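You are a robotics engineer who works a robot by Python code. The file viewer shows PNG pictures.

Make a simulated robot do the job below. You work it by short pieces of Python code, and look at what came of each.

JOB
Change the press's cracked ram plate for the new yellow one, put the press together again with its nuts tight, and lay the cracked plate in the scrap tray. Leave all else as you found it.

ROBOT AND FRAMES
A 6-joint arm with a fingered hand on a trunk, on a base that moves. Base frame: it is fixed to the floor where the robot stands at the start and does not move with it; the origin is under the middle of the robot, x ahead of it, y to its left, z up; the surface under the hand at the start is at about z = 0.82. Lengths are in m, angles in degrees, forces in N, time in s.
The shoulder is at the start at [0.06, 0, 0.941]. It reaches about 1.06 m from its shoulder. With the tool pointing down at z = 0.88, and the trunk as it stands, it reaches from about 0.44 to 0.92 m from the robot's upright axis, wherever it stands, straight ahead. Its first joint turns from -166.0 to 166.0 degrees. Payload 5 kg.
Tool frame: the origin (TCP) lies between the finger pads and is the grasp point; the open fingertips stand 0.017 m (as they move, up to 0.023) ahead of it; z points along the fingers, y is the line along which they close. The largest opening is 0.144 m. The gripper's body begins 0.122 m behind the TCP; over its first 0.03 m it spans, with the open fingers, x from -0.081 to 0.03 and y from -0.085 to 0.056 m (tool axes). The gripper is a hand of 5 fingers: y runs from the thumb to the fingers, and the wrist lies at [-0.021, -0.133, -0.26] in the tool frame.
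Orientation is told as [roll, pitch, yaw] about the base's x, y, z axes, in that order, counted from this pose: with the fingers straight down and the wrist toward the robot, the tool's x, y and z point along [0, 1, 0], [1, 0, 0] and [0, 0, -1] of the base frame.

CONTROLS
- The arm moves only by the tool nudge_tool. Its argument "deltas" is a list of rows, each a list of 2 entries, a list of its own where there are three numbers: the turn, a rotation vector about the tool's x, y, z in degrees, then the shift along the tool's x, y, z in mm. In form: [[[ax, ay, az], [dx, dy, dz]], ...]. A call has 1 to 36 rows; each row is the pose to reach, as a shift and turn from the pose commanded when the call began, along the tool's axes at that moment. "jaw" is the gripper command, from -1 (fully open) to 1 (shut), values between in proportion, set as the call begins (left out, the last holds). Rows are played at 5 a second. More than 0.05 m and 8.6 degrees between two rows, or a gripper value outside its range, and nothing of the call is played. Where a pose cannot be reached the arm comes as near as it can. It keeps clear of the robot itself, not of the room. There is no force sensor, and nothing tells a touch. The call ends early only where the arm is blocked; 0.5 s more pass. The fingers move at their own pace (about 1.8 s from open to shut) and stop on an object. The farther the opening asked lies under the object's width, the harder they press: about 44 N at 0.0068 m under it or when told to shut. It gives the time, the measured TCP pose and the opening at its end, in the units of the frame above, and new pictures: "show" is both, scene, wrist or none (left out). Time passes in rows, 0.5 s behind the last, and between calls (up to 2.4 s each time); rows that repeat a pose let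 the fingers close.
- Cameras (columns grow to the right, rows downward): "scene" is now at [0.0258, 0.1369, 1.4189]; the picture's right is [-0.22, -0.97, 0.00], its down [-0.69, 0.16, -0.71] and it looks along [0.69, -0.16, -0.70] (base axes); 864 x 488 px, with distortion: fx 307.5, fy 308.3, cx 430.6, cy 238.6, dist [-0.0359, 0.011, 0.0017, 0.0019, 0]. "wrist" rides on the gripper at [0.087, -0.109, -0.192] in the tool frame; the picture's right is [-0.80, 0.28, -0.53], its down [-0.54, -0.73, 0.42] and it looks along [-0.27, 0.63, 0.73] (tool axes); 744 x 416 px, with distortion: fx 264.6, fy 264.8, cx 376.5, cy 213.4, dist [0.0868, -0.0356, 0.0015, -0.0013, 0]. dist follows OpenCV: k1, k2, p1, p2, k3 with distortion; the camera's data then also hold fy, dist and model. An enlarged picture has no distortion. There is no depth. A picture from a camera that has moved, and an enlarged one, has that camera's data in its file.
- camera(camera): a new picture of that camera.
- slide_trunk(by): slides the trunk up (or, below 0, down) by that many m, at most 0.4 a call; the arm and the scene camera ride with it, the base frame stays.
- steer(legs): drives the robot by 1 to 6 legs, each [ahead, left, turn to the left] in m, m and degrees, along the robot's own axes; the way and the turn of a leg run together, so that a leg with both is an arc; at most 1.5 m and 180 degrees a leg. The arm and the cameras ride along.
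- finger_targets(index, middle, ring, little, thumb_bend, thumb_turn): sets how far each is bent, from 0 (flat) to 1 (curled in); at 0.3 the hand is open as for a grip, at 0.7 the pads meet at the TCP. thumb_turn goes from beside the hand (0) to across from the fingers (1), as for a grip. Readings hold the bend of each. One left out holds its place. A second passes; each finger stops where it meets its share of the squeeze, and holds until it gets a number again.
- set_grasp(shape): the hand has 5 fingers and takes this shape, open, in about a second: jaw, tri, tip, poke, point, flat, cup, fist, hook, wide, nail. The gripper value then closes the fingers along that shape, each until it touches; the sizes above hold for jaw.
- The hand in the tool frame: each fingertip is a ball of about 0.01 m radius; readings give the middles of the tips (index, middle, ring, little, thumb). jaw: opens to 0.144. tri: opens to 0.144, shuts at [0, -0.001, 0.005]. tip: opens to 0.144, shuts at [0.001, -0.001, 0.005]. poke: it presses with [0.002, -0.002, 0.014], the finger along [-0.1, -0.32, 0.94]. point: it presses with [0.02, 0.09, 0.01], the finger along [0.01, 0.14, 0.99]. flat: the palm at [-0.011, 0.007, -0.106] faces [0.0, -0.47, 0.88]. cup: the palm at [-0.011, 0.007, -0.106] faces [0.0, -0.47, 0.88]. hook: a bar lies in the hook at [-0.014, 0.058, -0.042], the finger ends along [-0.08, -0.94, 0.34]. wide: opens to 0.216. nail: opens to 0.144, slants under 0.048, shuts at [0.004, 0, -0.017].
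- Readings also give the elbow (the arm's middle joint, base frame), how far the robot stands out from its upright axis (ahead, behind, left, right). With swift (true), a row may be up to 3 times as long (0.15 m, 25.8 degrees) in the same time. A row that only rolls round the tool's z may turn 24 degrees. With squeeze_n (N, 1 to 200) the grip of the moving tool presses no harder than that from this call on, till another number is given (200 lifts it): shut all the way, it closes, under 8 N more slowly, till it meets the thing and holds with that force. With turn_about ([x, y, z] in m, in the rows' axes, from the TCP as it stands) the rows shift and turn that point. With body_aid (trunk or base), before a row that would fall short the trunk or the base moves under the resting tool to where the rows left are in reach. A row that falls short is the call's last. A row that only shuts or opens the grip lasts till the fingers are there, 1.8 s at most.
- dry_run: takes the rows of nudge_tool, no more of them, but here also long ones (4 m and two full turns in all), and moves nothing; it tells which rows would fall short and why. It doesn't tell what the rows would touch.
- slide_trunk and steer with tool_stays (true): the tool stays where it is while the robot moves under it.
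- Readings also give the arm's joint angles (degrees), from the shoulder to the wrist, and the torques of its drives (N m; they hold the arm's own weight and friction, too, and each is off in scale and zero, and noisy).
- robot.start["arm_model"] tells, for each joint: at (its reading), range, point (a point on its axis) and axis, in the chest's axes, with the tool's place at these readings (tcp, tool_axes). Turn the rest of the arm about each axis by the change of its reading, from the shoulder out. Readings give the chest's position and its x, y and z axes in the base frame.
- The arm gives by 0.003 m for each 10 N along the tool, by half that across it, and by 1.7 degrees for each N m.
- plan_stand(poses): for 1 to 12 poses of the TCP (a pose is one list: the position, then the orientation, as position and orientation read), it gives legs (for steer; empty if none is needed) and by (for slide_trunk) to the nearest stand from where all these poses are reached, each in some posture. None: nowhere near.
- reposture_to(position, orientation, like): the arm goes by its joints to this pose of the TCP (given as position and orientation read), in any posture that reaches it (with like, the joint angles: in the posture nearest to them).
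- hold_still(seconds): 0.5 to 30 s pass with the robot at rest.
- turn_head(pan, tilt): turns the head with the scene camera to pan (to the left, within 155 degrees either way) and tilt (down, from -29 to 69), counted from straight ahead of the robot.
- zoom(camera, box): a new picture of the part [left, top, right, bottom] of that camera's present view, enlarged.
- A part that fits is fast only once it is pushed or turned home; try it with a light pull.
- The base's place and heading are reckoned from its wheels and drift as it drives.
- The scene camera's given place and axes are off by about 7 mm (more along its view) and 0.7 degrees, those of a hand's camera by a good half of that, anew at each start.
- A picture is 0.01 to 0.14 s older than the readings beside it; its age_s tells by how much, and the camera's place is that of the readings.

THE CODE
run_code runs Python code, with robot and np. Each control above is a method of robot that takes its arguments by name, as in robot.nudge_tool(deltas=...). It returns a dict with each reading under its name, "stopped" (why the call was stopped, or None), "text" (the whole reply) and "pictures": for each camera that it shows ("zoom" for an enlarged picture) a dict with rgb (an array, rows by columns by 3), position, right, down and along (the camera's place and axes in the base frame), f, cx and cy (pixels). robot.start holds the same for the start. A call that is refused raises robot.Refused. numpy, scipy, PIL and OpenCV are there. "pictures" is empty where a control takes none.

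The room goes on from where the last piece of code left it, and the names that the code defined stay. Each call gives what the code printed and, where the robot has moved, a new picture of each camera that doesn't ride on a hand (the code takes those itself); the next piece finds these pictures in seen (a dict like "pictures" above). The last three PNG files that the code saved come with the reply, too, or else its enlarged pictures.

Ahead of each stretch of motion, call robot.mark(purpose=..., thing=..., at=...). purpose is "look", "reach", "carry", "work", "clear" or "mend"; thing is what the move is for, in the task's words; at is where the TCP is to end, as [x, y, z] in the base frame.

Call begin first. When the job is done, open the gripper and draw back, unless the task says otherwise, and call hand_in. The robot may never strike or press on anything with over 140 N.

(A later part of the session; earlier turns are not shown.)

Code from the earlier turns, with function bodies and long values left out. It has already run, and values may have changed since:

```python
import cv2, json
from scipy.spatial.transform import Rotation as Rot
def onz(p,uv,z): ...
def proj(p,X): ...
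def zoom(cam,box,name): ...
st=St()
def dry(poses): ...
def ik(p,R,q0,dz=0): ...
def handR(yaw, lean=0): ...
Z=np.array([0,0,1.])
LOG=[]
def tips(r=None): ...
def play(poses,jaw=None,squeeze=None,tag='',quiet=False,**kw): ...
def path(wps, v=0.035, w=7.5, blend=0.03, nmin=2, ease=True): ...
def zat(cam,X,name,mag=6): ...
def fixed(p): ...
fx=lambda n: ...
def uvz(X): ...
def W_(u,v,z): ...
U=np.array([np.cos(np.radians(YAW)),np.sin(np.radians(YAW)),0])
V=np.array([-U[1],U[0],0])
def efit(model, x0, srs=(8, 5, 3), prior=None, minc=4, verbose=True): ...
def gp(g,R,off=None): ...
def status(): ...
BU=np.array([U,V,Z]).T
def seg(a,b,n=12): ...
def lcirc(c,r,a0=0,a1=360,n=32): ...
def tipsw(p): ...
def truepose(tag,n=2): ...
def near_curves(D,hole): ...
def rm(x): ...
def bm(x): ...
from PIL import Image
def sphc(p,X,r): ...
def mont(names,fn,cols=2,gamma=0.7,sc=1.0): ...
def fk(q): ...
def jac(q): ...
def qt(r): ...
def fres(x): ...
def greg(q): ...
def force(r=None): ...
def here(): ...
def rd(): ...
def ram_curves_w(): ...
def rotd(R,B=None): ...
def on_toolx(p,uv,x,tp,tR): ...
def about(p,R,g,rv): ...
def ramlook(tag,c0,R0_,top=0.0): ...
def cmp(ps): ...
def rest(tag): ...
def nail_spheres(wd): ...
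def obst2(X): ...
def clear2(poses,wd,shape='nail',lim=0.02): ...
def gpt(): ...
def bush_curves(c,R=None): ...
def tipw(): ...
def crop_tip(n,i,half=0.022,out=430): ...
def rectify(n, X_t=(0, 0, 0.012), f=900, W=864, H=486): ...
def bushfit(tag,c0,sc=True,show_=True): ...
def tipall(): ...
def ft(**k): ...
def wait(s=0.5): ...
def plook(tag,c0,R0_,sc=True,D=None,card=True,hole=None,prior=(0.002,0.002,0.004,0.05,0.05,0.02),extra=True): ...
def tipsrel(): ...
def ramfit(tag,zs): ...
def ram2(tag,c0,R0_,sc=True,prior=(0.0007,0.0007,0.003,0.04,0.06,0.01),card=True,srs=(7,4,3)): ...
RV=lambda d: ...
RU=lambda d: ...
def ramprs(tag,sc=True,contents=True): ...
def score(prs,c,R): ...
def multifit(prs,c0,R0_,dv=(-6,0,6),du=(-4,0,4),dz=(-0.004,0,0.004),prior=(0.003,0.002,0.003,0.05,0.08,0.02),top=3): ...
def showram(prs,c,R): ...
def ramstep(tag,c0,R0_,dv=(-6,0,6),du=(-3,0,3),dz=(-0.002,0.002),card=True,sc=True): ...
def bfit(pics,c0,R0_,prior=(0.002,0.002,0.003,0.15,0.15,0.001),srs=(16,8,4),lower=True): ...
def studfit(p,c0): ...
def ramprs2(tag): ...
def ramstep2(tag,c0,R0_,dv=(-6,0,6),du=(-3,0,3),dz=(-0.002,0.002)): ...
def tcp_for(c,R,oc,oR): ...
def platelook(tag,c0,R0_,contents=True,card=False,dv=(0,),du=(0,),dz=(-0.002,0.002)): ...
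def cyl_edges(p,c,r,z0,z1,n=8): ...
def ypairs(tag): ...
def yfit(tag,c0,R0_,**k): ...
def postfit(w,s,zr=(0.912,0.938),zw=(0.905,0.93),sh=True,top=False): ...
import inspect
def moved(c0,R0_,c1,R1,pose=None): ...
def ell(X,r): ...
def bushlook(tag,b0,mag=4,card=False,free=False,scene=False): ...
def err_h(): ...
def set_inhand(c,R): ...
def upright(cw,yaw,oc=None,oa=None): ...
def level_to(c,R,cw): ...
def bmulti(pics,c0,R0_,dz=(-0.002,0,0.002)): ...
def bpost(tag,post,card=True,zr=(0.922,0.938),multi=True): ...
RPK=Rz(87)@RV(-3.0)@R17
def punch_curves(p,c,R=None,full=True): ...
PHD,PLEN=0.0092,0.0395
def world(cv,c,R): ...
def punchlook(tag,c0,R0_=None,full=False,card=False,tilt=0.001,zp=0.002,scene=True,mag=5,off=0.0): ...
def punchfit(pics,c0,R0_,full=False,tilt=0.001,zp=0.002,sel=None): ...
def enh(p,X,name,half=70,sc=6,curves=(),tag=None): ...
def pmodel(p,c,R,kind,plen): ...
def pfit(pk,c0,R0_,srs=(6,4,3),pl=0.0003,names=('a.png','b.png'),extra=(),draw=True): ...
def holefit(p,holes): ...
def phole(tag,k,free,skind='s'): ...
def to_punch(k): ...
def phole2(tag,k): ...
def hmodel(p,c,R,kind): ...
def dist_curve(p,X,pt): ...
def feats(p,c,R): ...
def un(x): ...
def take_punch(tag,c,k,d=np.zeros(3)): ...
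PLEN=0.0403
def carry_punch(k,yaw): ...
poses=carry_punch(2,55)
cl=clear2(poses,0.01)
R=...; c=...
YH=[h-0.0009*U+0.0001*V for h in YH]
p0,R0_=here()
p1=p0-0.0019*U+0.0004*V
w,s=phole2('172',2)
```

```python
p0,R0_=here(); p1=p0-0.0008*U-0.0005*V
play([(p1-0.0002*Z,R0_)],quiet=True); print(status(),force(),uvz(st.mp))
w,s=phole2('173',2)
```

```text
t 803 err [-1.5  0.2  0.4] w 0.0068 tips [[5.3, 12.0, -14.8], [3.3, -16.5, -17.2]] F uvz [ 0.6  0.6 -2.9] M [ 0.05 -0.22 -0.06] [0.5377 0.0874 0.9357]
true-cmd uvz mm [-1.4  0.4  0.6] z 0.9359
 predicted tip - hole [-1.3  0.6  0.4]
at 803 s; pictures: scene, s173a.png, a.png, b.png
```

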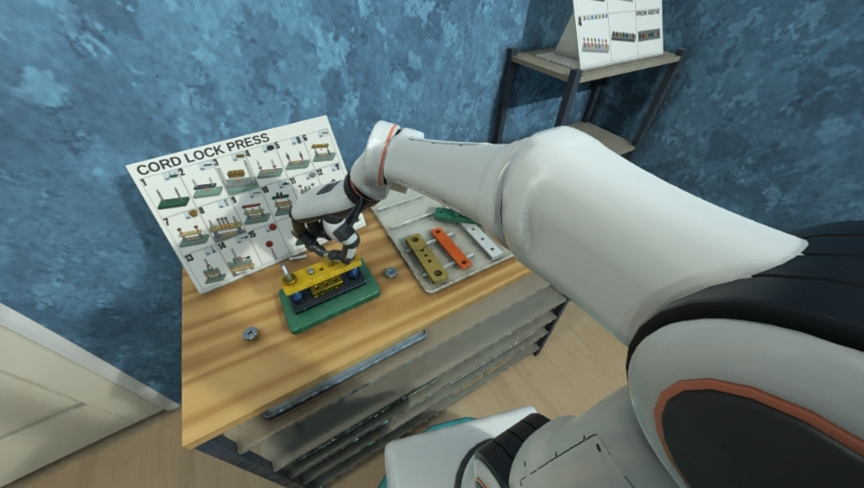

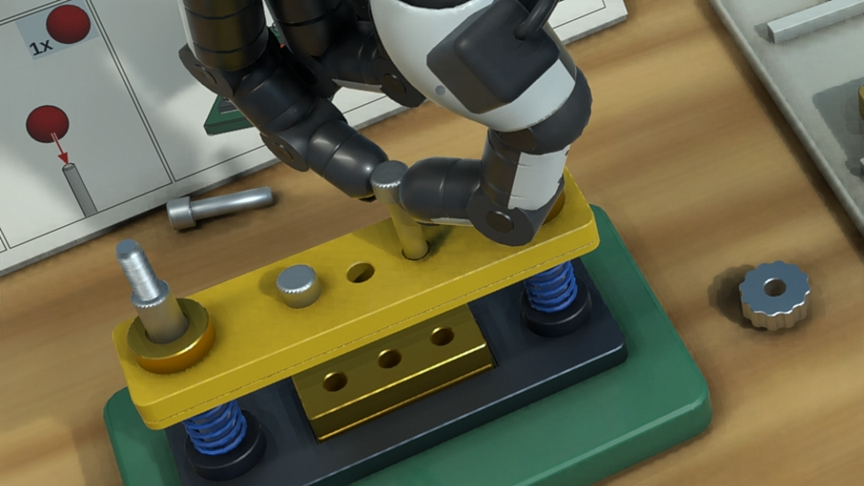

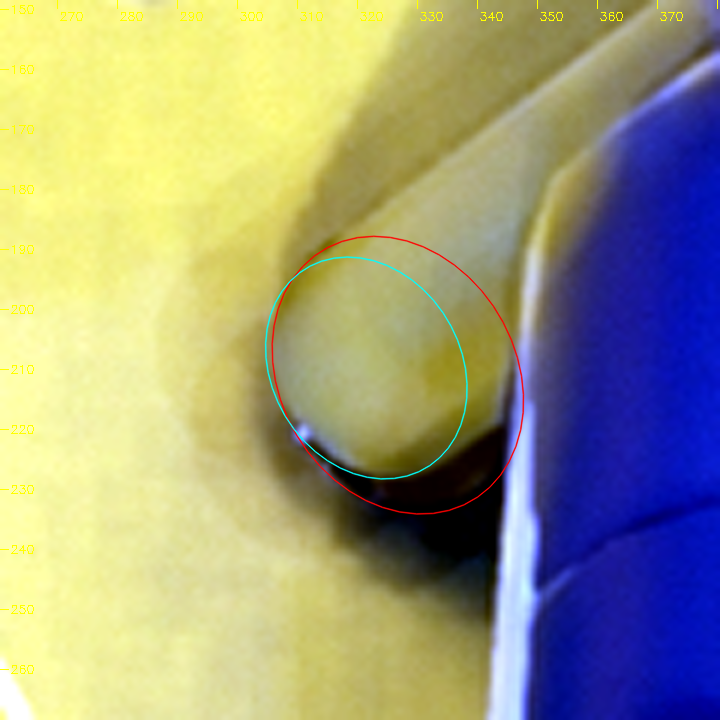

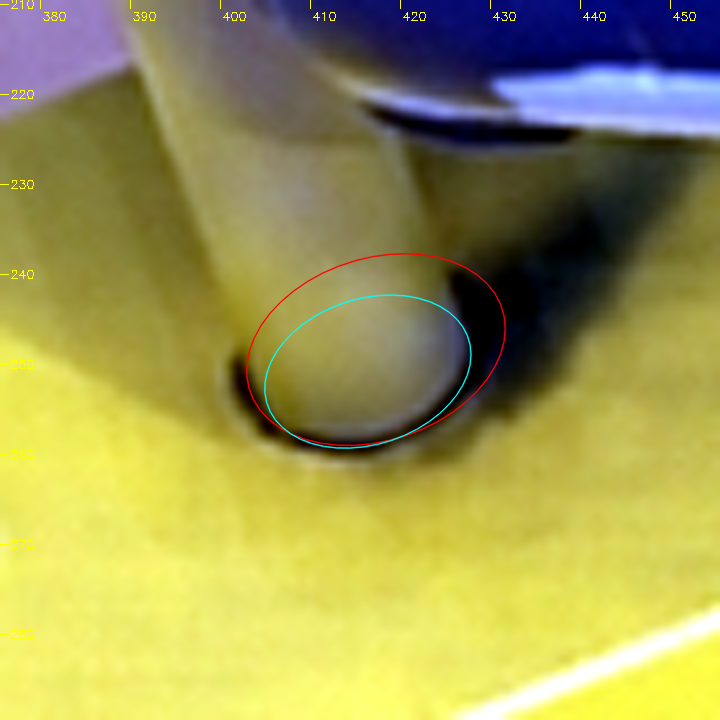

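```python
p0,R0_=here(); p1=p0+0.0008*U-0.0006*V
play([(p1-0.0004*Z,R0_),(p1-0.0014*Z,R0_)],quiet=True); print(status(),force(),uvz(st.mp))
w,s=phole2('174',2)
```

```text
t 803 err [-2.4  0.1  0.3] w 0.0068 tips [[5.3, 12.0, -14.8], [3.3, -16.5, -17.2]] F uvz [-0.1 -0.4 -1.6] M [0.08 0.12 0.  ] [0.5376 0.087  0.9342]
true-cmd uvz mm [-1.5  0.1 -0.1] z 0.9338
 predicted tip - hole [-0.7 -0.2 -1.7]
at 803 s; pictures: scene, s174a.png, a.png, b.png
```

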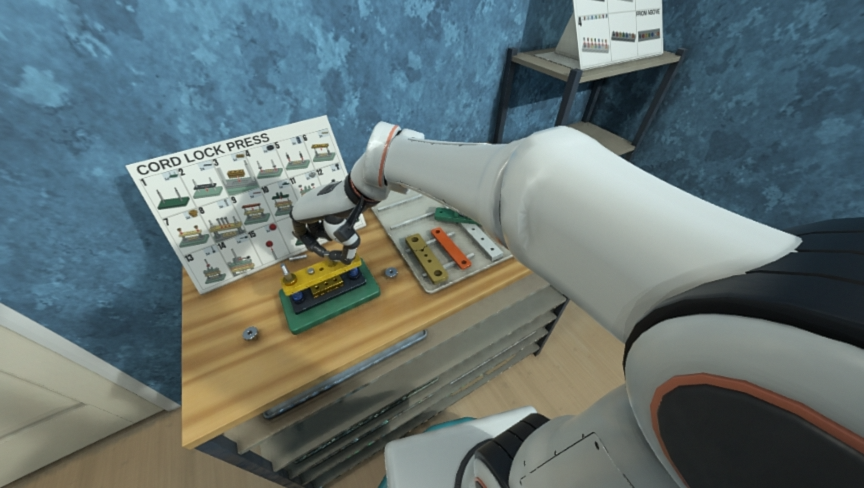

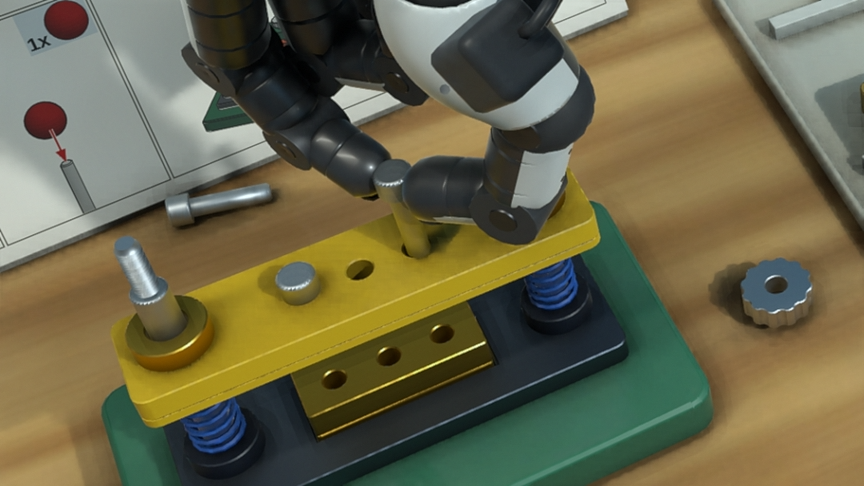

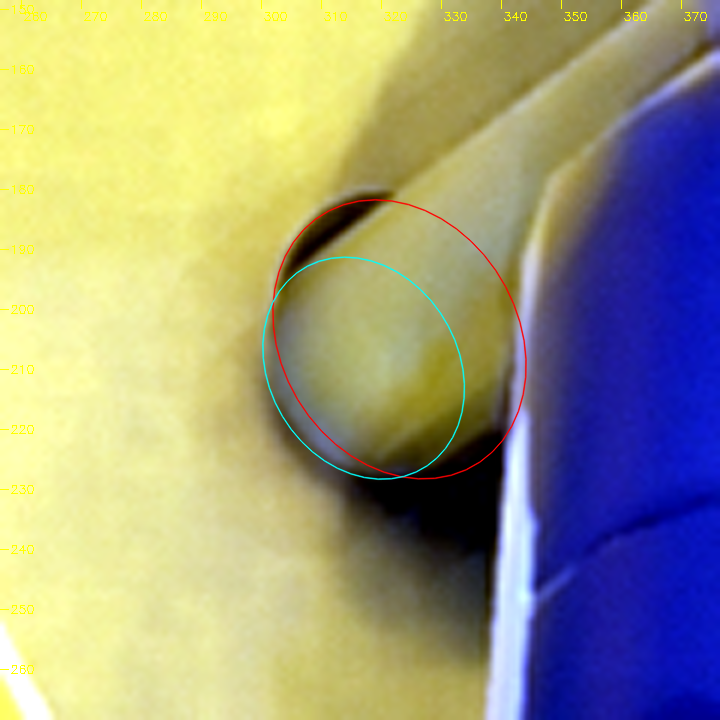

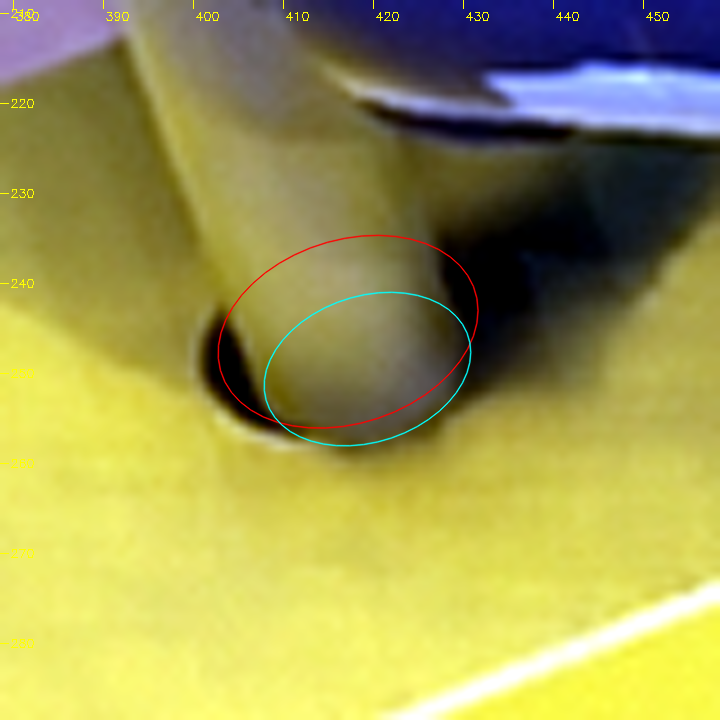

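```python
def topview(p,c,half=0.022,n=440,stretch=True):
    a=np.linspace(half,-half,n); A,B_=np.meshgrid(a,a,indexing='ij')  # rows: +U at top, cols: +V at left
    X=c+A[...,None]*U+B_[...,None]*V; uv=proj(p,X.reshape(-1,3)).reshape(n,n,2).astype(np.float32)
    im=cv2.remap(p['rgb'],uv[...,0],uv[...,1],cv2.INTER_CUBIC).astype(float)
    if stretch:
        g=im[...,:2].mean(-1); lo,hi=np.percentile(g,12),np.percentile(g,97); im=np.clip((im-lo*0.8)/(hi-lo*0.8)*255,0,255)
    im=np.ascontiguousarray(im.astype(np.uint8)); k=n/(2*half)
    cv2.circle(im,(int(n/2*16),int(n/2*16)),int(0.0047*k*16),(255,0,0),1,cv2.LINE_AA,4)
    for d in np.arange(-0.02,0.0201,0.005):
        q=int(n/2-d*k); cv2.line(im,(0,q),(6,q),(0,255,255)); cv2.line(im,(q,0),(q,6),(0,255,255))
    return im
rows=[]
for cam in 'ws':
    rows.append(np.hstack([topview(fx(cam+t+'a'),YH[2]) for t in ('172','173','174')]))
Image.fromarray(np.vstack(rows)).save('a.png')
rows=[]
for cam in 'ws':
    rows.append(np.hstack([topview(fx(cam+t+'a'),YH[k]+0.0009*U) for t,k in (('158',0),('159',0),('165',1))]))
Image.fromarray(np.vstack(rows)).save('b.png')
```

```text
at 803 s; pictures: a.png, b.png
```

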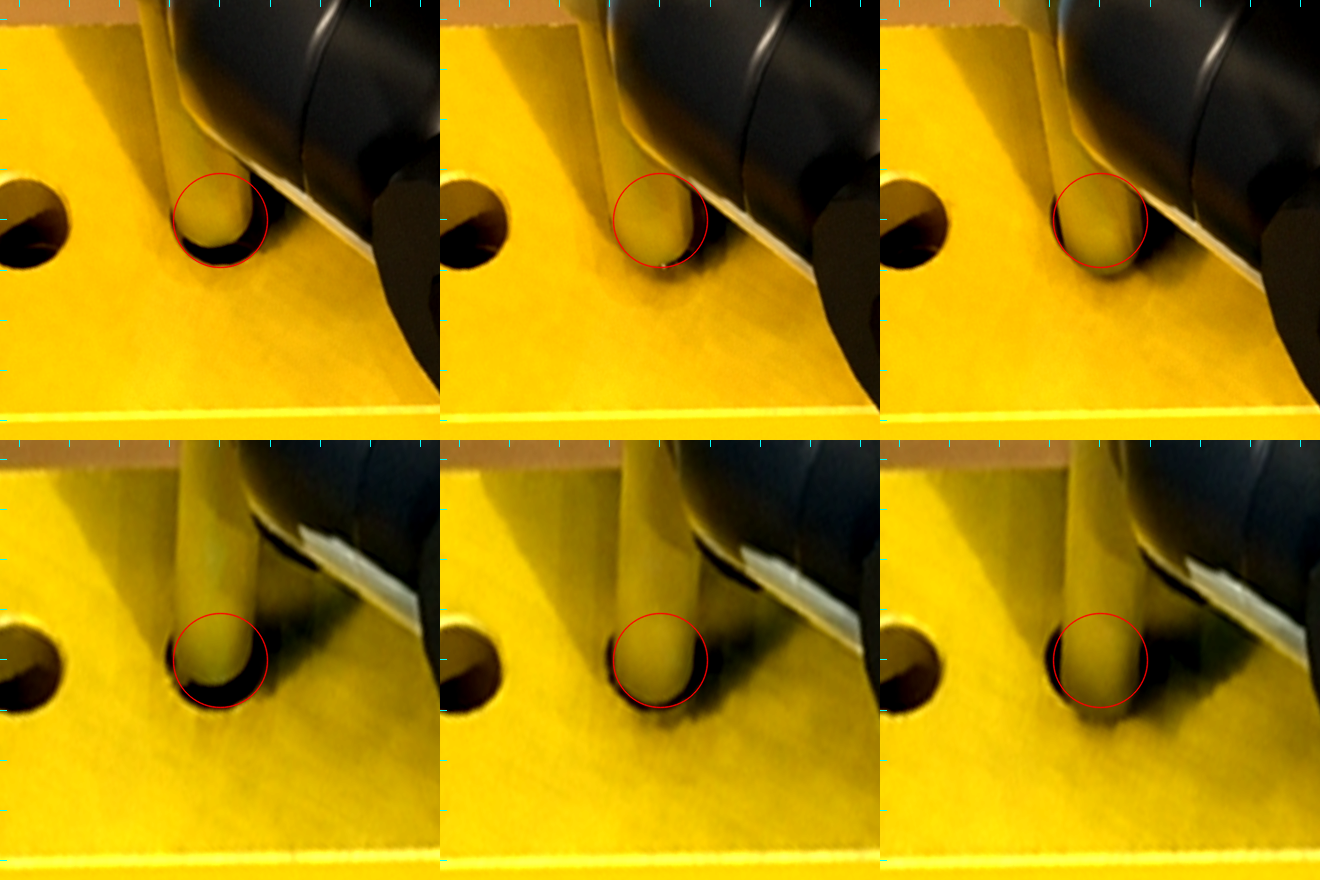

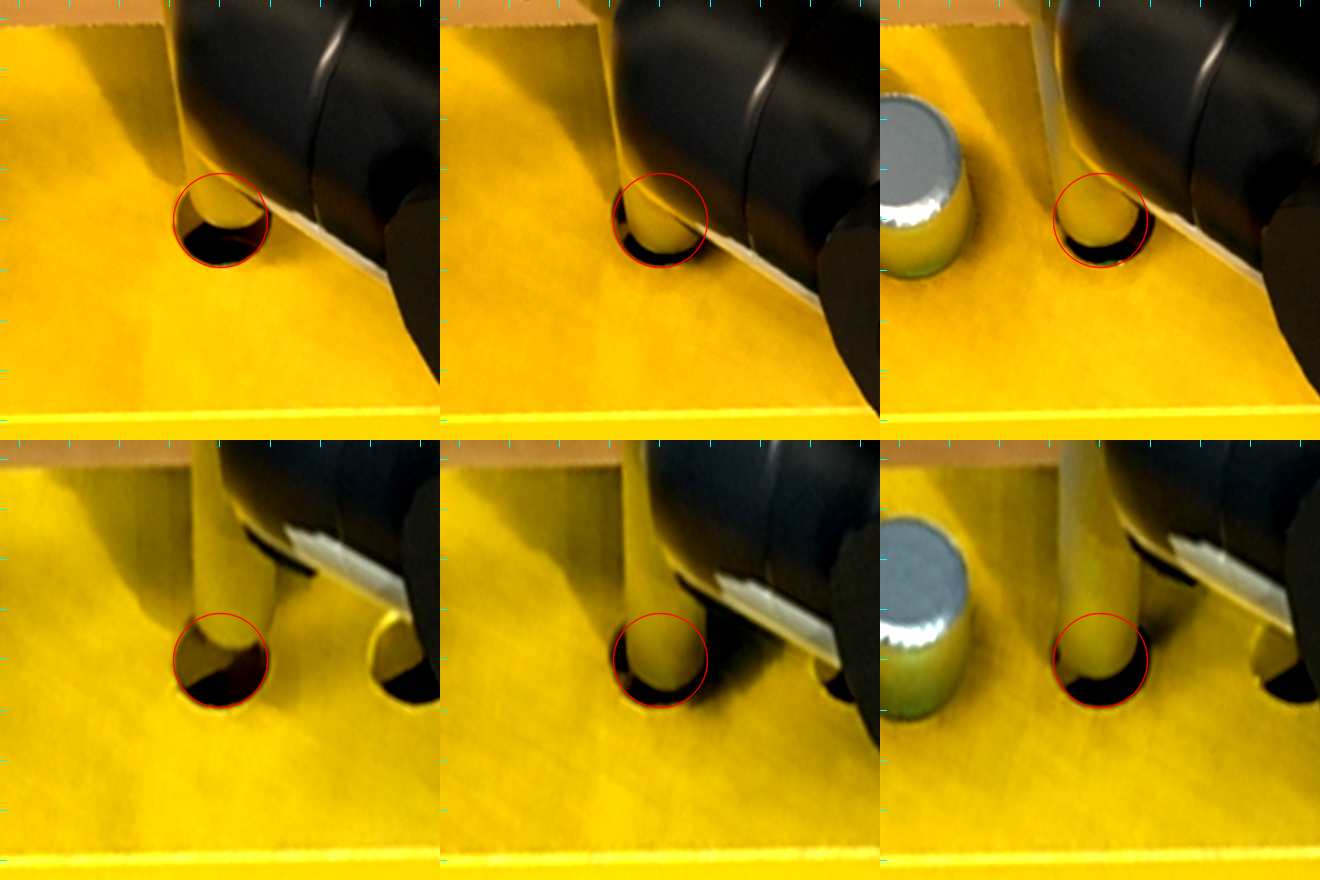

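```python
rayw=(st.tp+st.tR@st.oc-PLEN*(st.tR@st.oa))-w['position']; rayw/=-rayw[2]
st.oc=st.oc+st.tR.T@(-0.0014*rayw)
def ptop(tag,k,prev=None):
    truepose(tag)
    c0=st.tp+st.tR@st.oc; a=st.tR@st.oa
    w=fixed(zat('wrist',c0-0.03*Z,'w'+tag+'a',4.5)); s=fixed(zat('scene',c0-0.03*Z,'s'+tag+'a',6))
    print(' predicted tip - hole',(uvz(c0-PLEN*a-YH[k])*1000).round(1))
    Image.fromarray(np.hstack([topview(p,YH[k],half=0.015,n=540) for p in (w,s)])).save('a.png')
    Image.fromarray(w['rgb']).save('b.png')
    return w,s
p0,R0_=here(); d=0.0018*U+0.0007*V
play([(p0+0.35*d-0.0005*Z,R0_),(p0+0.7*d-0.0008*Z,R0_),(p0+d-0.0012*Z,R0_)],quiet=True); print(status(),force(),uvz(st.mp))
w,s=ptop('175',2)
```

```text
t 804 err [-2.3  1.1 -0.2] w 0.0000 tips [[5.2, 7.7, -15.5], [2.8, -10.6, -18.2]] F uvz [ 0.6  0.5 -2.4] M [ 0.05 -0.16 -0.09] [0.5398 0.0886 0.9325]
true-cmd uvz mm [-2.3  0.5  0.1] z 0.9328
 predicted tip - hole [-0.8  0.7 -1.3]
at 805 s; pictures: scene, s175a.png, a.png, b.png
```

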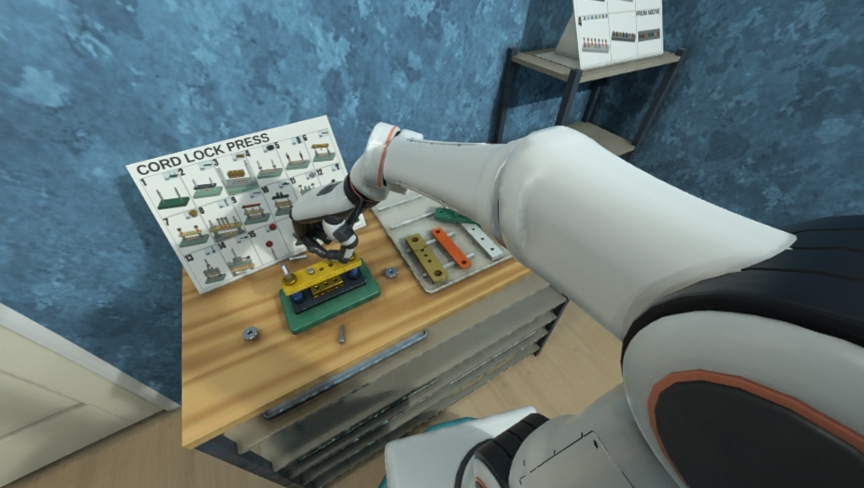

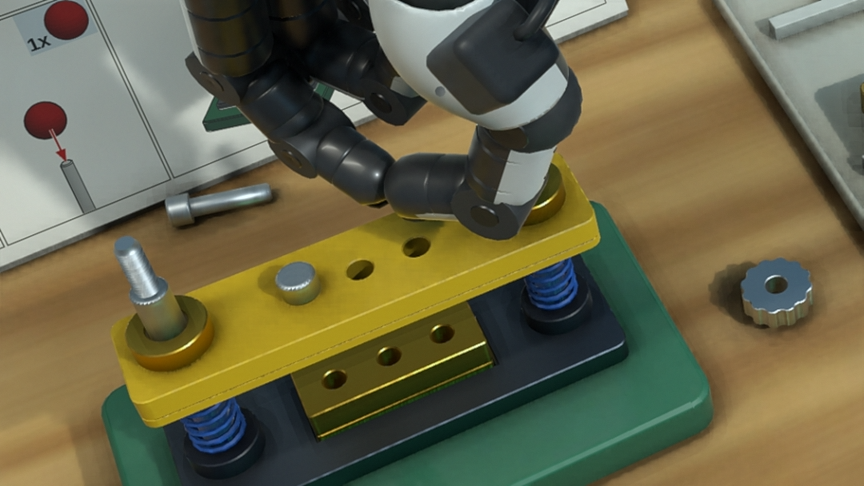

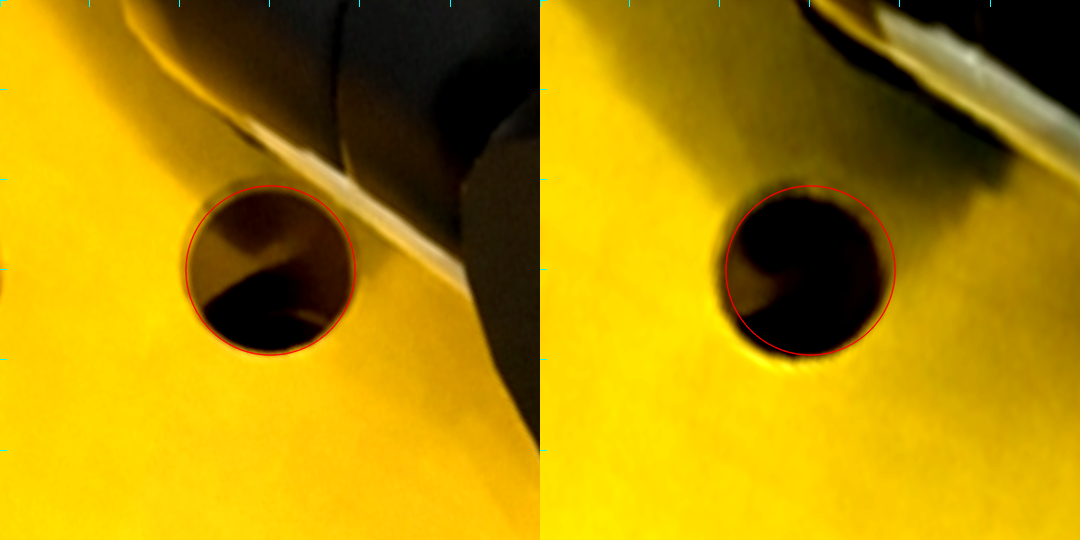

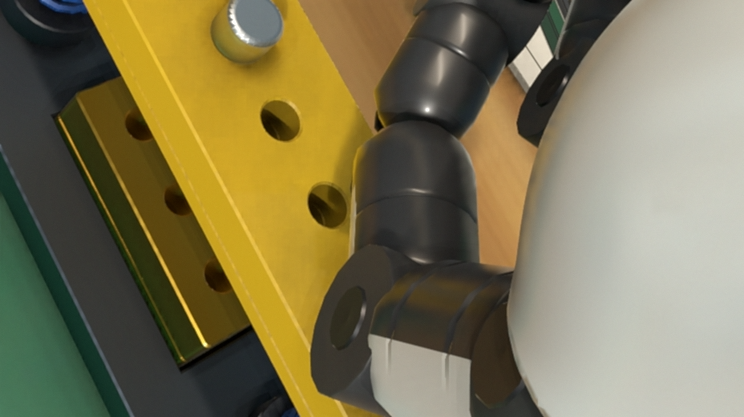

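```python
r=robot.camera(camera='scene'); p=r['pictures']['scene']
Image.fromarray(p['rgb']).save('a.png')
s1=fixed(zoom('scene',[270,290,414,371],'s176a'))
print(r.get('clock'))
```

```text
None
at 805 s; pictures: a.png, s176a.png
```

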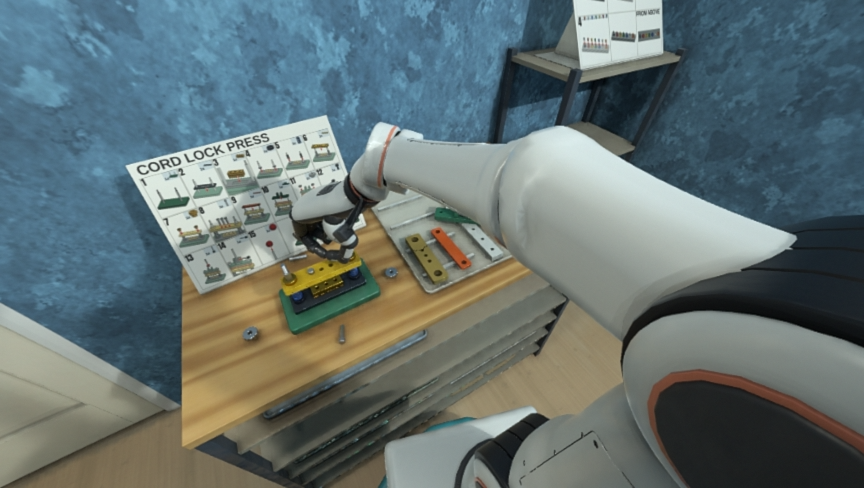

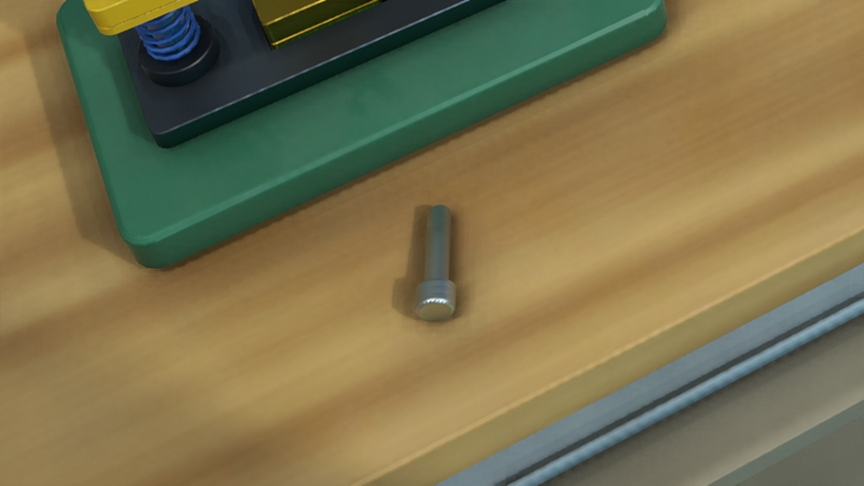

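```python
def lie_pose(x):
    az=x[2]; d=np.cos(az)*U+np.sin(az)*V; sl=0.0024/(PLEN-PHD)   # head to tip, sloping down
    a=(d-sl*Z); a/=np.linalg.norm(a); zc=-a; xc=np.cross(Z,d); R=np.c_[xc,np.cross(zc,xc),zc]
    return W_(x[0],x[1],0.820+0.0064+PHD*sl),R
def lie_curves(p,c,R):
    d=R.T@(p['position']-c); a=np.degrees(np.arctan2(d[1],d[0])); t=np.array([-np.sin(np.radians(a)),np.cos(np.radians(a)),0])
    o=[seg(sg*0.0064*t+[0,0,-0.0015],sg*0.0064*t+[0,0,-PHD+0.001],6) for sg in (1,-1)]+[seg(sg*0.004*t+[0,0,-PHD-0.007],sg*0.004*t+[0,0,-PLEN+0.002],14) for sg in (1,-1)]
    if d[2]>0: o+=[lcirc([0,0,-0.0006],0.0061,a+110,a+250,12),lcirc([0,0,-PLEN+0.0004],0.0039,a-70,a+70,10)]
    else: o+=[lcirc([0,0,-0.0006],0.0062,a-70,a+70,12),lcirc([0,0,-PLEN+0.0004],0.0039,a+110,a+250,10)]
    return world(o,c,R)
def liefit(pics,x0,names=('a.png','b.png'),srs=(8,5,3)):
    def model(x): c,R=lie_pose(x); return [(p,cv) for p in pics for cv in lie_curves(p,c,R)]
    x=efit(model,np.array(x0,float),srs=srs,prior=np.array([0.004,0.004,0.1]),minc=2); c,R=lie_pose(x)
    print(' lying: top',(uvz(c)*1000).round(1),'az %.1f'%np.degrees(x[2]),'tip',(uvz(c-PLEN*R[:,2])*1000).round(1))
    for p,n in zip(pics,names): enh(p,c-0.02*R[:,2],n,half=110,sc=4,curves=lie_curves(p,c,R))
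    return x,c,R
def guess(p,h,t):
    a=uvz(onz(p,h,0.8268)); b=uvz(onz(p,t,0.824)); return [a[0],a[1],np.arctan2(b[1]-a[1],b[0]-a[0])]
xA,cA,RA=liefit([s1],guess(s1,(435,309),(439,211)),names=('a.png',))
sB=fx('s175a'); xB,cB,RB_=liefit([sB],guess(sB,(168,212),(271,193)),names=('b.png',))
for i,e in enumerate(LOG):
    t=np.array(e['r']['fingertips'])
    if t[1,2]>-0.005 and t[2,2]<-0.03 and t[0,1]<0.032: print(i,round(e['r']['width'],4),(t[[0,1,4]]*1000).round(1).tolist())
```

```text
fit: n 62 med|res| 0.25
 lying: top [409.6 125.1 827.1] az -19.5 tip [447.5 111.7 824. ]
fit: n 65 med|res| 0.47
 lying: top [687.3 168.5 827.1] az -97.3 tip [682.2 128.6 824. ]
85 0.0319 [[12.4, 28.1, 5.5], [-11.6, 28.2, 4.8], [-0.3, -26.7, 5.2]]
86 0.0297 [[11.9, 24.5, 4.3], [-12.2, 24.5, 5.1], [0.3, -23.0, 2.8]]
87 0.0264 [[13.2, 23.8, 5.2], [-13.9, 24.8, 5.7], [0.3, -23.0, 2.8]]
102 0.0194 [[12.0, 20.7, 5.4], [-12.6, 22.0, 5.3], [-0.9, -21.0, 4.3]]
103 0.0085 [[11.0, 9.6, 4.4], [-12.5, 8.3, 3.7], [1.3, -0.1, -0.6]]
104 0.0445 [[11.9, 31.9, 6.5], [-12.7, 31.5, 4.4], [0.5, -32.8, 3.9]]
105 0.0261 [[11.7, 22.5, 5.0], [-11.2, 22.6, 5.2], [0.3, -21.3, 3.4]]
106 0.0209 [[11.7, 16.8, 4.5], [-13.3, 19.0, 5.1], [-0.5, -14.4, 1.8]]
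108 0.0338 [[11.6, 26.2, 5.3], [-12.1, 26.1, 5.1], [-0.2, -25.6, 4.2]]
109 0.0284 [[11.7, 21.1, 5.0], [-13.5, 21.1, 3.9], [0.1, -19.9, 3.1]]
110 0.0216 [[12.4, 19.0, 4.8], [-12.0, 20.5, 5.3], [1.0, -20.4, 3.2]]
111 0.0216 [[12.4, 19.0, 4.8], [-12.0, 20.5, 5.3], [-0.5, -19.5, 2.9]]
112 0.0202 [[12.0, 20.0, 5.1], [-12.0, 20.5, 5.3], [-0.3, -19.7, 3.9]]
113 0.0204 [[11.9, 19.3, 5.3], [-12.0, 20.5, 5.3], [0.8, -21.1, 3.9]]
127 0.0263 [[10.9, 8.9, 1.0], [-14.0, 13.8, 0.3], [0.3, 1.2, -6.9]]
132 0.0458 [[12.4, 27.6, 4.3], [-13.1, 27.7, 3.2], [1.4, -26.1, 2.0]]
133 0.0386 [[11.1, 30.7, 5.6], [-12.4, 29.7, 5.6], [-0.1, -28.7, 4.0]]
134 0.0381 [[12.0, 29.4, 4.5], [-12.1, 30.2, 5.0], [0.4, -25.7, 4.1]]
135 0.0283 [[11.0, 20.0, 3.4], [-13.2, 22.7, 5.2], [0.4, -9.4, -1.3]]
234 0.0283 [[12.6, 23.5, 5.9], [-13.5, 24.3, 6.7], [0.0, -26.8, 4.1]]
235 0.0277 [[12.6, 23.5, 5.9], [-13.5, 24.3, 6.7], [0.0, -26.8, 4.1]]
236 0.0276 [[12.6, 23.5, 5.9], [-11.6, 24.1, 6.5], [0.0, -26.8, 4.1]]
237 0.027 [[12.9, 22.5, 6.3], [-11.9, 22.9, 5.8], [0.0, -26.8, 4.1]]
238 0.027 [[12.9, 22.5, 6.3], [-11.9, 22.9, 5.8], [0.0, -26.8, 4.1]]
239 0.0335 [[12.3, 27.3, 5.2], [-12.4, 27.2, 5.8], [-0.8, -29.7, 3.8]]
242 0.0349 [[12.2, 26.8, 5.7], [-11.5, 27.0, 4.3], [-0.2, -28.9, 4.2]]
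243 0.0349 [[12.6, 26.4, 5.3], [-13.6, 27.1, 4.8], [-0.2, -28.9, 4.2]]
244 0.0349 [[12.6, 26.4, 5.3], [-13.6, 27.1, 4.8], [-0.2, -28.9, 4.2]]
245 0.0349 [[12.6, 26.4, 5.3], [-13.6, 27.1, 4.8], [-0.2, -28.9, 4.2]]
246 0.035 [[12.6, 26.4, 5.3], [-13.6, 27.1, 4.8], [-0.2, -28.9, 4.2]]
247 0.0352 [[11.5, 26.1, 5.8], [-13.6, 27.1, 4.8], [-0.7, -29.5, 4.5]]
at 805 s; pictures: a.png, b.png
```

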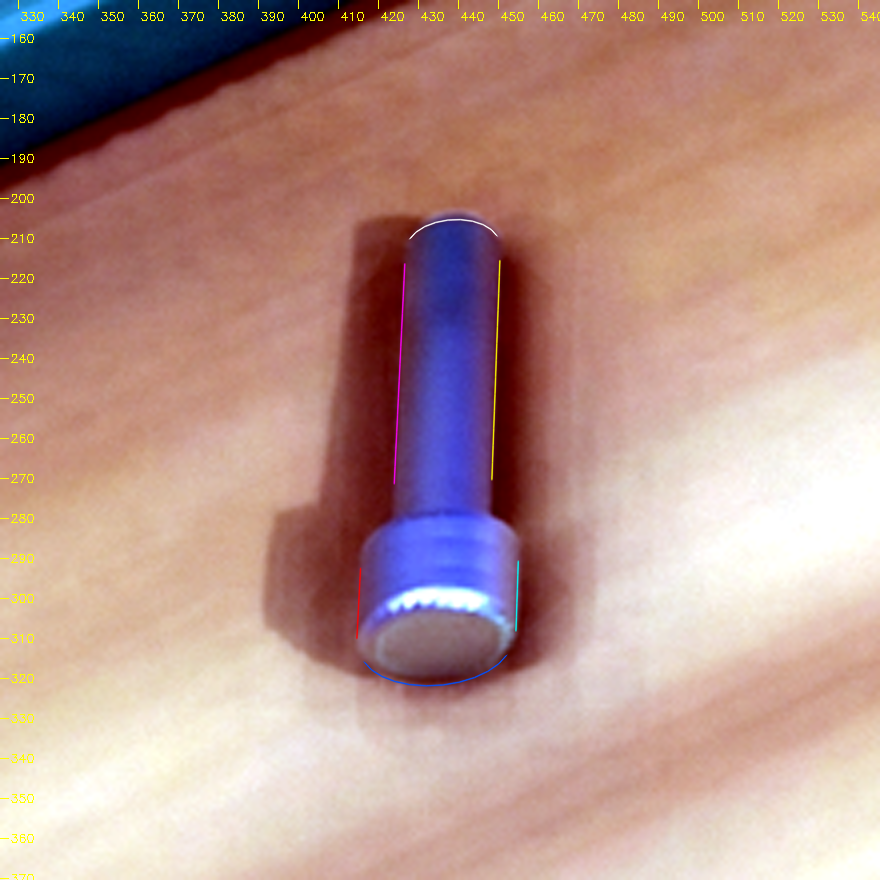

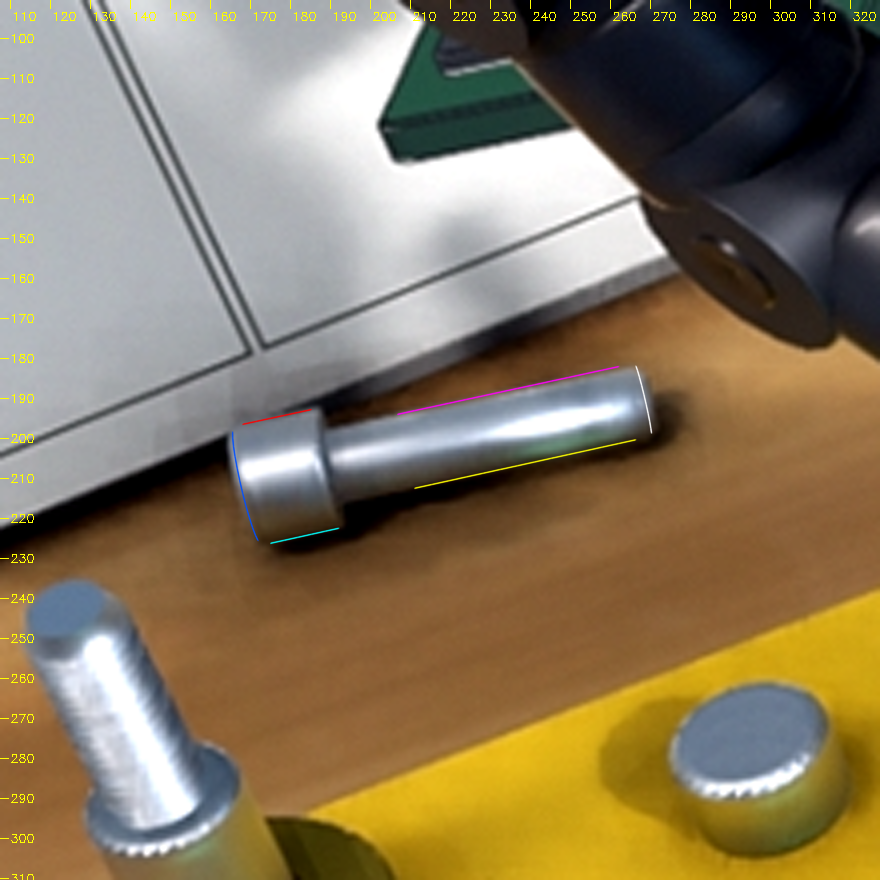

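```python
PLEN=0.0406
print(st.r['joints'] if 'joints' in st.r else [k for k in st.r])
print([ (j['range']) for j in robot.start['arm_model']['joints']] if isinstance(robot.start['arm_model'],dict) and 'joints' in robot.start['arm_model'] else robot.start['arm_model'])
OPAD=np.array([0.0042,-0.0012,-0.0168])
def pick_pose(c,R,az,L=-35,zpad=0.834):
    Rh=handR(np.degrees(az)+17-90,L)@Rot.from_euler('x',0,degrees=True).as_matrix()
    g=c-0.0046*R[:,2]; g[2]=zpad
    return gp(g,Rh,OPAD)
pk=pick_pose(cA,RA,xA[2])
oc=pk[1].T@(cA-pk[0]); oa=pk[1].T@RA[:,2]; print(oc,oa)
p0,R0_=here()
pre=[(p0+0.07*Z,R0_),(W_(0.47,0.12,1.0),handR(-20,-10)),(pk[0]+0.06*Z,pk[1]),pk]
print(dry(pre))
BHN=W_(0.4562,-0.1249,0.823); BHF=W_(0.5803,-0.1272,0.823)
for H_ in (BHN,BHF):
  for yaw in (-92,-73,-55):
    su=upright(H_+PLEN*Z,yaw,oc,oa)
    t=dry(pre+[(pk[0]+0.1*Z,pk[1]),(su[0]+0.08*Z,su[1]),su]); print(uvz(H_),yaw,t[:230].replace('\n',' '),clear2([su],0.012))
```

```text
['stopped', 'text', 'clock', 'position', 'orientation', 'width', 'shape', 'bend', 'fingertips', 'joint angles', 'joint torques', 'elbow', "joints allow a turn about the tool's z of", 'trunk travel left (down, up)', 'robot x, y, heading', 'stands out', 'chest position', 'chest axes', 'head pan, tilt', 'pictures']
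{'at': [4.78, -16.96, 0.0, 114.97, -9.84, 52.64, -20.59], 'range': [[-164.0, 164.0], [-84.0, 118.0], [0.0, 0.0], [2.0, 147.0], [-164.0, 164.0], [-164.0, 164.0], [-172.0, 172.0]], 'point': [[0.0597, -0.0003, -0.1714], [0.0596, -0.0003, 0.0003], [0.0288, 0.0022, 0.1018], [-0.006, 0.005, 0.35], [0.129, -0.0063, 0.3705], [0.4043, -0.0293, 0.3318], [0.4464, -0.0293, 0.2759]], 'axis': [[0.0004, 0.0004, -1.0], [0.0834, 0.9965, 0.0004], [0.0, 0.0, 0.0], [0.0834, 0.9965, 0.0004], [0.9869, -0.0825, -0.139], [0.5442, 0.8107, -0.2157], [0.6022, 0.0003, -0.7984]], 'slides': [False, False, False, False, False, False, False], 'tcp': [0.5377, -0.0079, 0.0716], 'tool_axes': [[0.0, 1.0, 0.0004], [1.0, 0.0, 0.0004], [0.0004, 0.0004, -1.0]]}
[-0.0035 -0.0012 -0.0138] [-0.7726  0.     -0.6349]
every row is in reach
fingertips at the last pose, as now bent (base frame): [[0.36, 0.23, 0.833], [0.316, 0.245, 0.866], [0.29, 0.251, 0.862], [0.273, 0.254, 0.86], [0.358, 0.248, 0.835]]
[ 0.4562 -0.1249  0.823 ] -92 would fall short: row 6 (row 6: joint 5 at its end (1 is at the shoulder); short by 0.011 m and 5.0 degrees; another posture of the arm reaches the last pose; with body_aid the robot looks for a place from which the rows are in re {}
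[ 0.4562 -0.1249  0.823 ] -73 every row is in reach fingertips at the last pose, as now bent (base frame): [[0.48, 0.007, 0.858], [0.505, 0.028, 0.905], [0.497, 0.031, 0.93], [0.494, 0.032, 0.948], [0.476, 0.024, 0.861]] {}
[ 0.4562 -0.1249  0.823 ] -55 every row is in reach fingertips at the last pose, as now bent (base frame): [[0.481, 0.01, 0.858], [0.499, 0.038, 0.905], [0.49, 0.038, 0.93], [0.487, 0.038, 0.948], [0.472, 0.025, 0.861]] {'studR': (6, 0)}
[ 0.5803 -0.1272  0.823 ] -92 would fall short: row 6, 7 (row 6: joint 5 at its end (1 is at the shoulder); short by 0.048 m and 18.0 degrees; the last pose is in reach with the trunk moved by 0.15 m; with body_aid the robot looks for a place from which the ro {}
[ 0.5803 -0.1272  0.823 ] -73 would fall short: row 6, 7 (row 6: joint 5 at its end (1 is at the shoulder); short by 0.014 m and 5.0 degrees; another posture of the arm reaches the last pose; with body_aid the robot looks for a place from which the rows are in {}
[ 0.5803 -0.1272  0.823 ] -55 every row is in reach fingertips at the last pose, as now bent (base frame): [[0.601, 0.043, 0.858], [0.618, 0.071, 0.905], [0.61, 0.072, 0.93], [0.607, 0.072, 0.948], [0.592, 0.059, 0.861]] {'card': (14, 0)}
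at 805 s; pictures: scene
```

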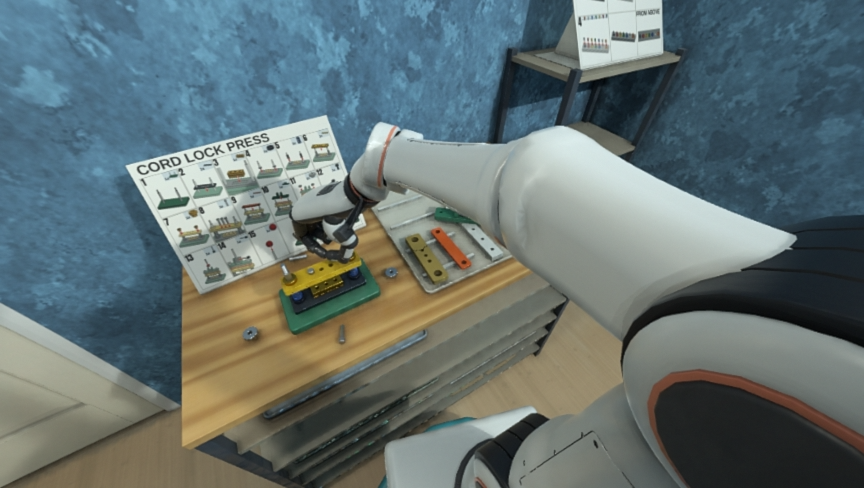

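```python
for n,v in list(globals().items()):
    if callable(v) and hasattr(v,'__code__') and getattr(v,'__module__',None)==jac.__module__:
        names=set(v.__code__.co_names)
        for cst in v.__code__.co_consts:
            if hasattr(cst,'co_names'): names|=set(cst.co_names)
        hit=names&{'feats','topview','hmodel','enh','world','guess','moved','ell','pfit','pmodel'}
        if hit: print(n,hit)
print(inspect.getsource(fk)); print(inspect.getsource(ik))
import linecache
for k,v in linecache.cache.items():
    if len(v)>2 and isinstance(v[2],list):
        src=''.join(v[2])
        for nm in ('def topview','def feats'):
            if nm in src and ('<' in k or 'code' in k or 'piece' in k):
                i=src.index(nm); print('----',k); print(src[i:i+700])
```

```text
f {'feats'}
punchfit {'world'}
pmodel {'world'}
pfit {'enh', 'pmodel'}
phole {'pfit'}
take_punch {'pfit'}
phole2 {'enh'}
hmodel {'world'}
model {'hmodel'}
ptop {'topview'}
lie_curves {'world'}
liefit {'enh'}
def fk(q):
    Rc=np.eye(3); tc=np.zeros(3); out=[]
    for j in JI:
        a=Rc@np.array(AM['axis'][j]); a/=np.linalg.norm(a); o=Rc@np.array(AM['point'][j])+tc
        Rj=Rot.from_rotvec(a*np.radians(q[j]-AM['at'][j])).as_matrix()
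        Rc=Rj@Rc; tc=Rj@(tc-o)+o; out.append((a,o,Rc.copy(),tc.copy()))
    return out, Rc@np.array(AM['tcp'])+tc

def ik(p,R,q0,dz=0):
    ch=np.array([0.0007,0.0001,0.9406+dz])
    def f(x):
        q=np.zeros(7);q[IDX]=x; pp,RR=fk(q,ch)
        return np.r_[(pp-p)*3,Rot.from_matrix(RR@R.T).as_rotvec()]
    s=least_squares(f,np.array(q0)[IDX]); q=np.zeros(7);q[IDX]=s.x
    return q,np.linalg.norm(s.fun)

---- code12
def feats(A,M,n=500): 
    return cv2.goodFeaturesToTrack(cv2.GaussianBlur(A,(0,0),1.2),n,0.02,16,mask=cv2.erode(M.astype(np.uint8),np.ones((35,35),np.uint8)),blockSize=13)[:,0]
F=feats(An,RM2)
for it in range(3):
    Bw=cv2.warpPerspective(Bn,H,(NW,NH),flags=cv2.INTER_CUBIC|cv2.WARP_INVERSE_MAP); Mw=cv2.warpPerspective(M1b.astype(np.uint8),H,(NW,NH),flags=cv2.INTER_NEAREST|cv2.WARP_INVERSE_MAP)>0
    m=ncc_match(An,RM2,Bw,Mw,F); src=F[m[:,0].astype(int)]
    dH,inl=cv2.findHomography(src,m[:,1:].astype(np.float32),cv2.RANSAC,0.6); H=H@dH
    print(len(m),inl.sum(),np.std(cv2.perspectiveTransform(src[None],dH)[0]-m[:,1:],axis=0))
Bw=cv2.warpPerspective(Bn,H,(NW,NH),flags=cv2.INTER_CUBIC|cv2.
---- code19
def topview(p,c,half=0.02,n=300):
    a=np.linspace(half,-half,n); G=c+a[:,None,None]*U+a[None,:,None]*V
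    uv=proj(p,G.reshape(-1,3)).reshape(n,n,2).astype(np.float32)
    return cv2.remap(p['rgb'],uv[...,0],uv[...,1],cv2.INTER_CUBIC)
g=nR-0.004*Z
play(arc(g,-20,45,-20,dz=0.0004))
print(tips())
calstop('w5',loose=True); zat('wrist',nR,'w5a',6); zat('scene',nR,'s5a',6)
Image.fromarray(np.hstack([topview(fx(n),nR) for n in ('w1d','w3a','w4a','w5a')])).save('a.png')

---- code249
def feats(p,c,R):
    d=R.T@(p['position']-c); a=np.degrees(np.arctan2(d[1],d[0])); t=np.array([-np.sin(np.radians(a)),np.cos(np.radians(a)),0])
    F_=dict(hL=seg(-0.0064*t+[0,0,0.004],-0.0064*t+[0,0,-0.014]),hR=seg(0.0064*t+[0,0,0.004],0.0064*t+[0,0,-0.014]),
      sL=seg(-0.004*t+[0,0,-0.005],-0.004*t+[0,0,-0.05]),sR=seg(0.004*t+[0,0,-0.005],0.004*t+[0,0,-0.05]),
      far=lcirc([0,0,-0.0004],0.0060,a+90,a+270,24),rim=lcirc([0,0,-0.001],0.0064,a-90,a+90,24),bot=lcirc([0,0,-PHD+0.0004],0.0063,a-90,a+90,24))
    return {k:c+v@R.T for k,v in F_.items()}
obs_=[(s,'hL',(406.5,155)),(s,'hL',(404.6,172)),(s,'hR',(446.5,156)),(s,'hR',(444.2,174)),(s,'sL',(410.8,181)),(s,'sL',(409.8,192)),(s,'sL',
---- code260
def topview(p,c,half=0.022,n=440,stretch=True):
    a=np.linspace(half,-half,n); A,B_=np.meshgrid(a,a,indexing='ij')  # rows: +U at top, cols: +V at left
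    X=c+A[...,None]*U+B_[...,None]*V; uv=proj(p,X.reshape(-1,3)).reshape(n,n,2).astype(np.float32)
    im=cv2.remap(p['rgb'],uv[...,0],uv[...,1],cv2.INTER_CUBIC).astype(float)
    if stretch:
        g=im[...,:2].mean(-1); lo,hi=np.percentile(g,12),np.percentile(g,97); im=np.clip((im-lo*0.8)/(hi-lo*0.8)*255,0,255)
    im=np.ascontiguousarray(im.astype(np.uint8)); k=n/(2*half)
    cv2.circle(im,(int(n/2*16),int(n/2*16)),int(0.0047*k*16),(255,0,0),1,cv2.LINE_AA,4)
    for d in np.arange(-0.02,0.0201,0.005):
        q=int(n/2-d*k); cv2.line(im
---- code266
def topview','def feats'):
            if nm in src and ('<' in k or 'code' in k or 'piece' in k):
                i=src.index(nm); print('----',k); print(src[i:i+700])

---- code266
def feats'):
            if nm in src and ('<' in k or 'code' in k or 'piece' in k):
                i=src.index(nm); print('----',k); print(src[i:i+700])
at 805 s; pictures: none, as the robot has not moved
```

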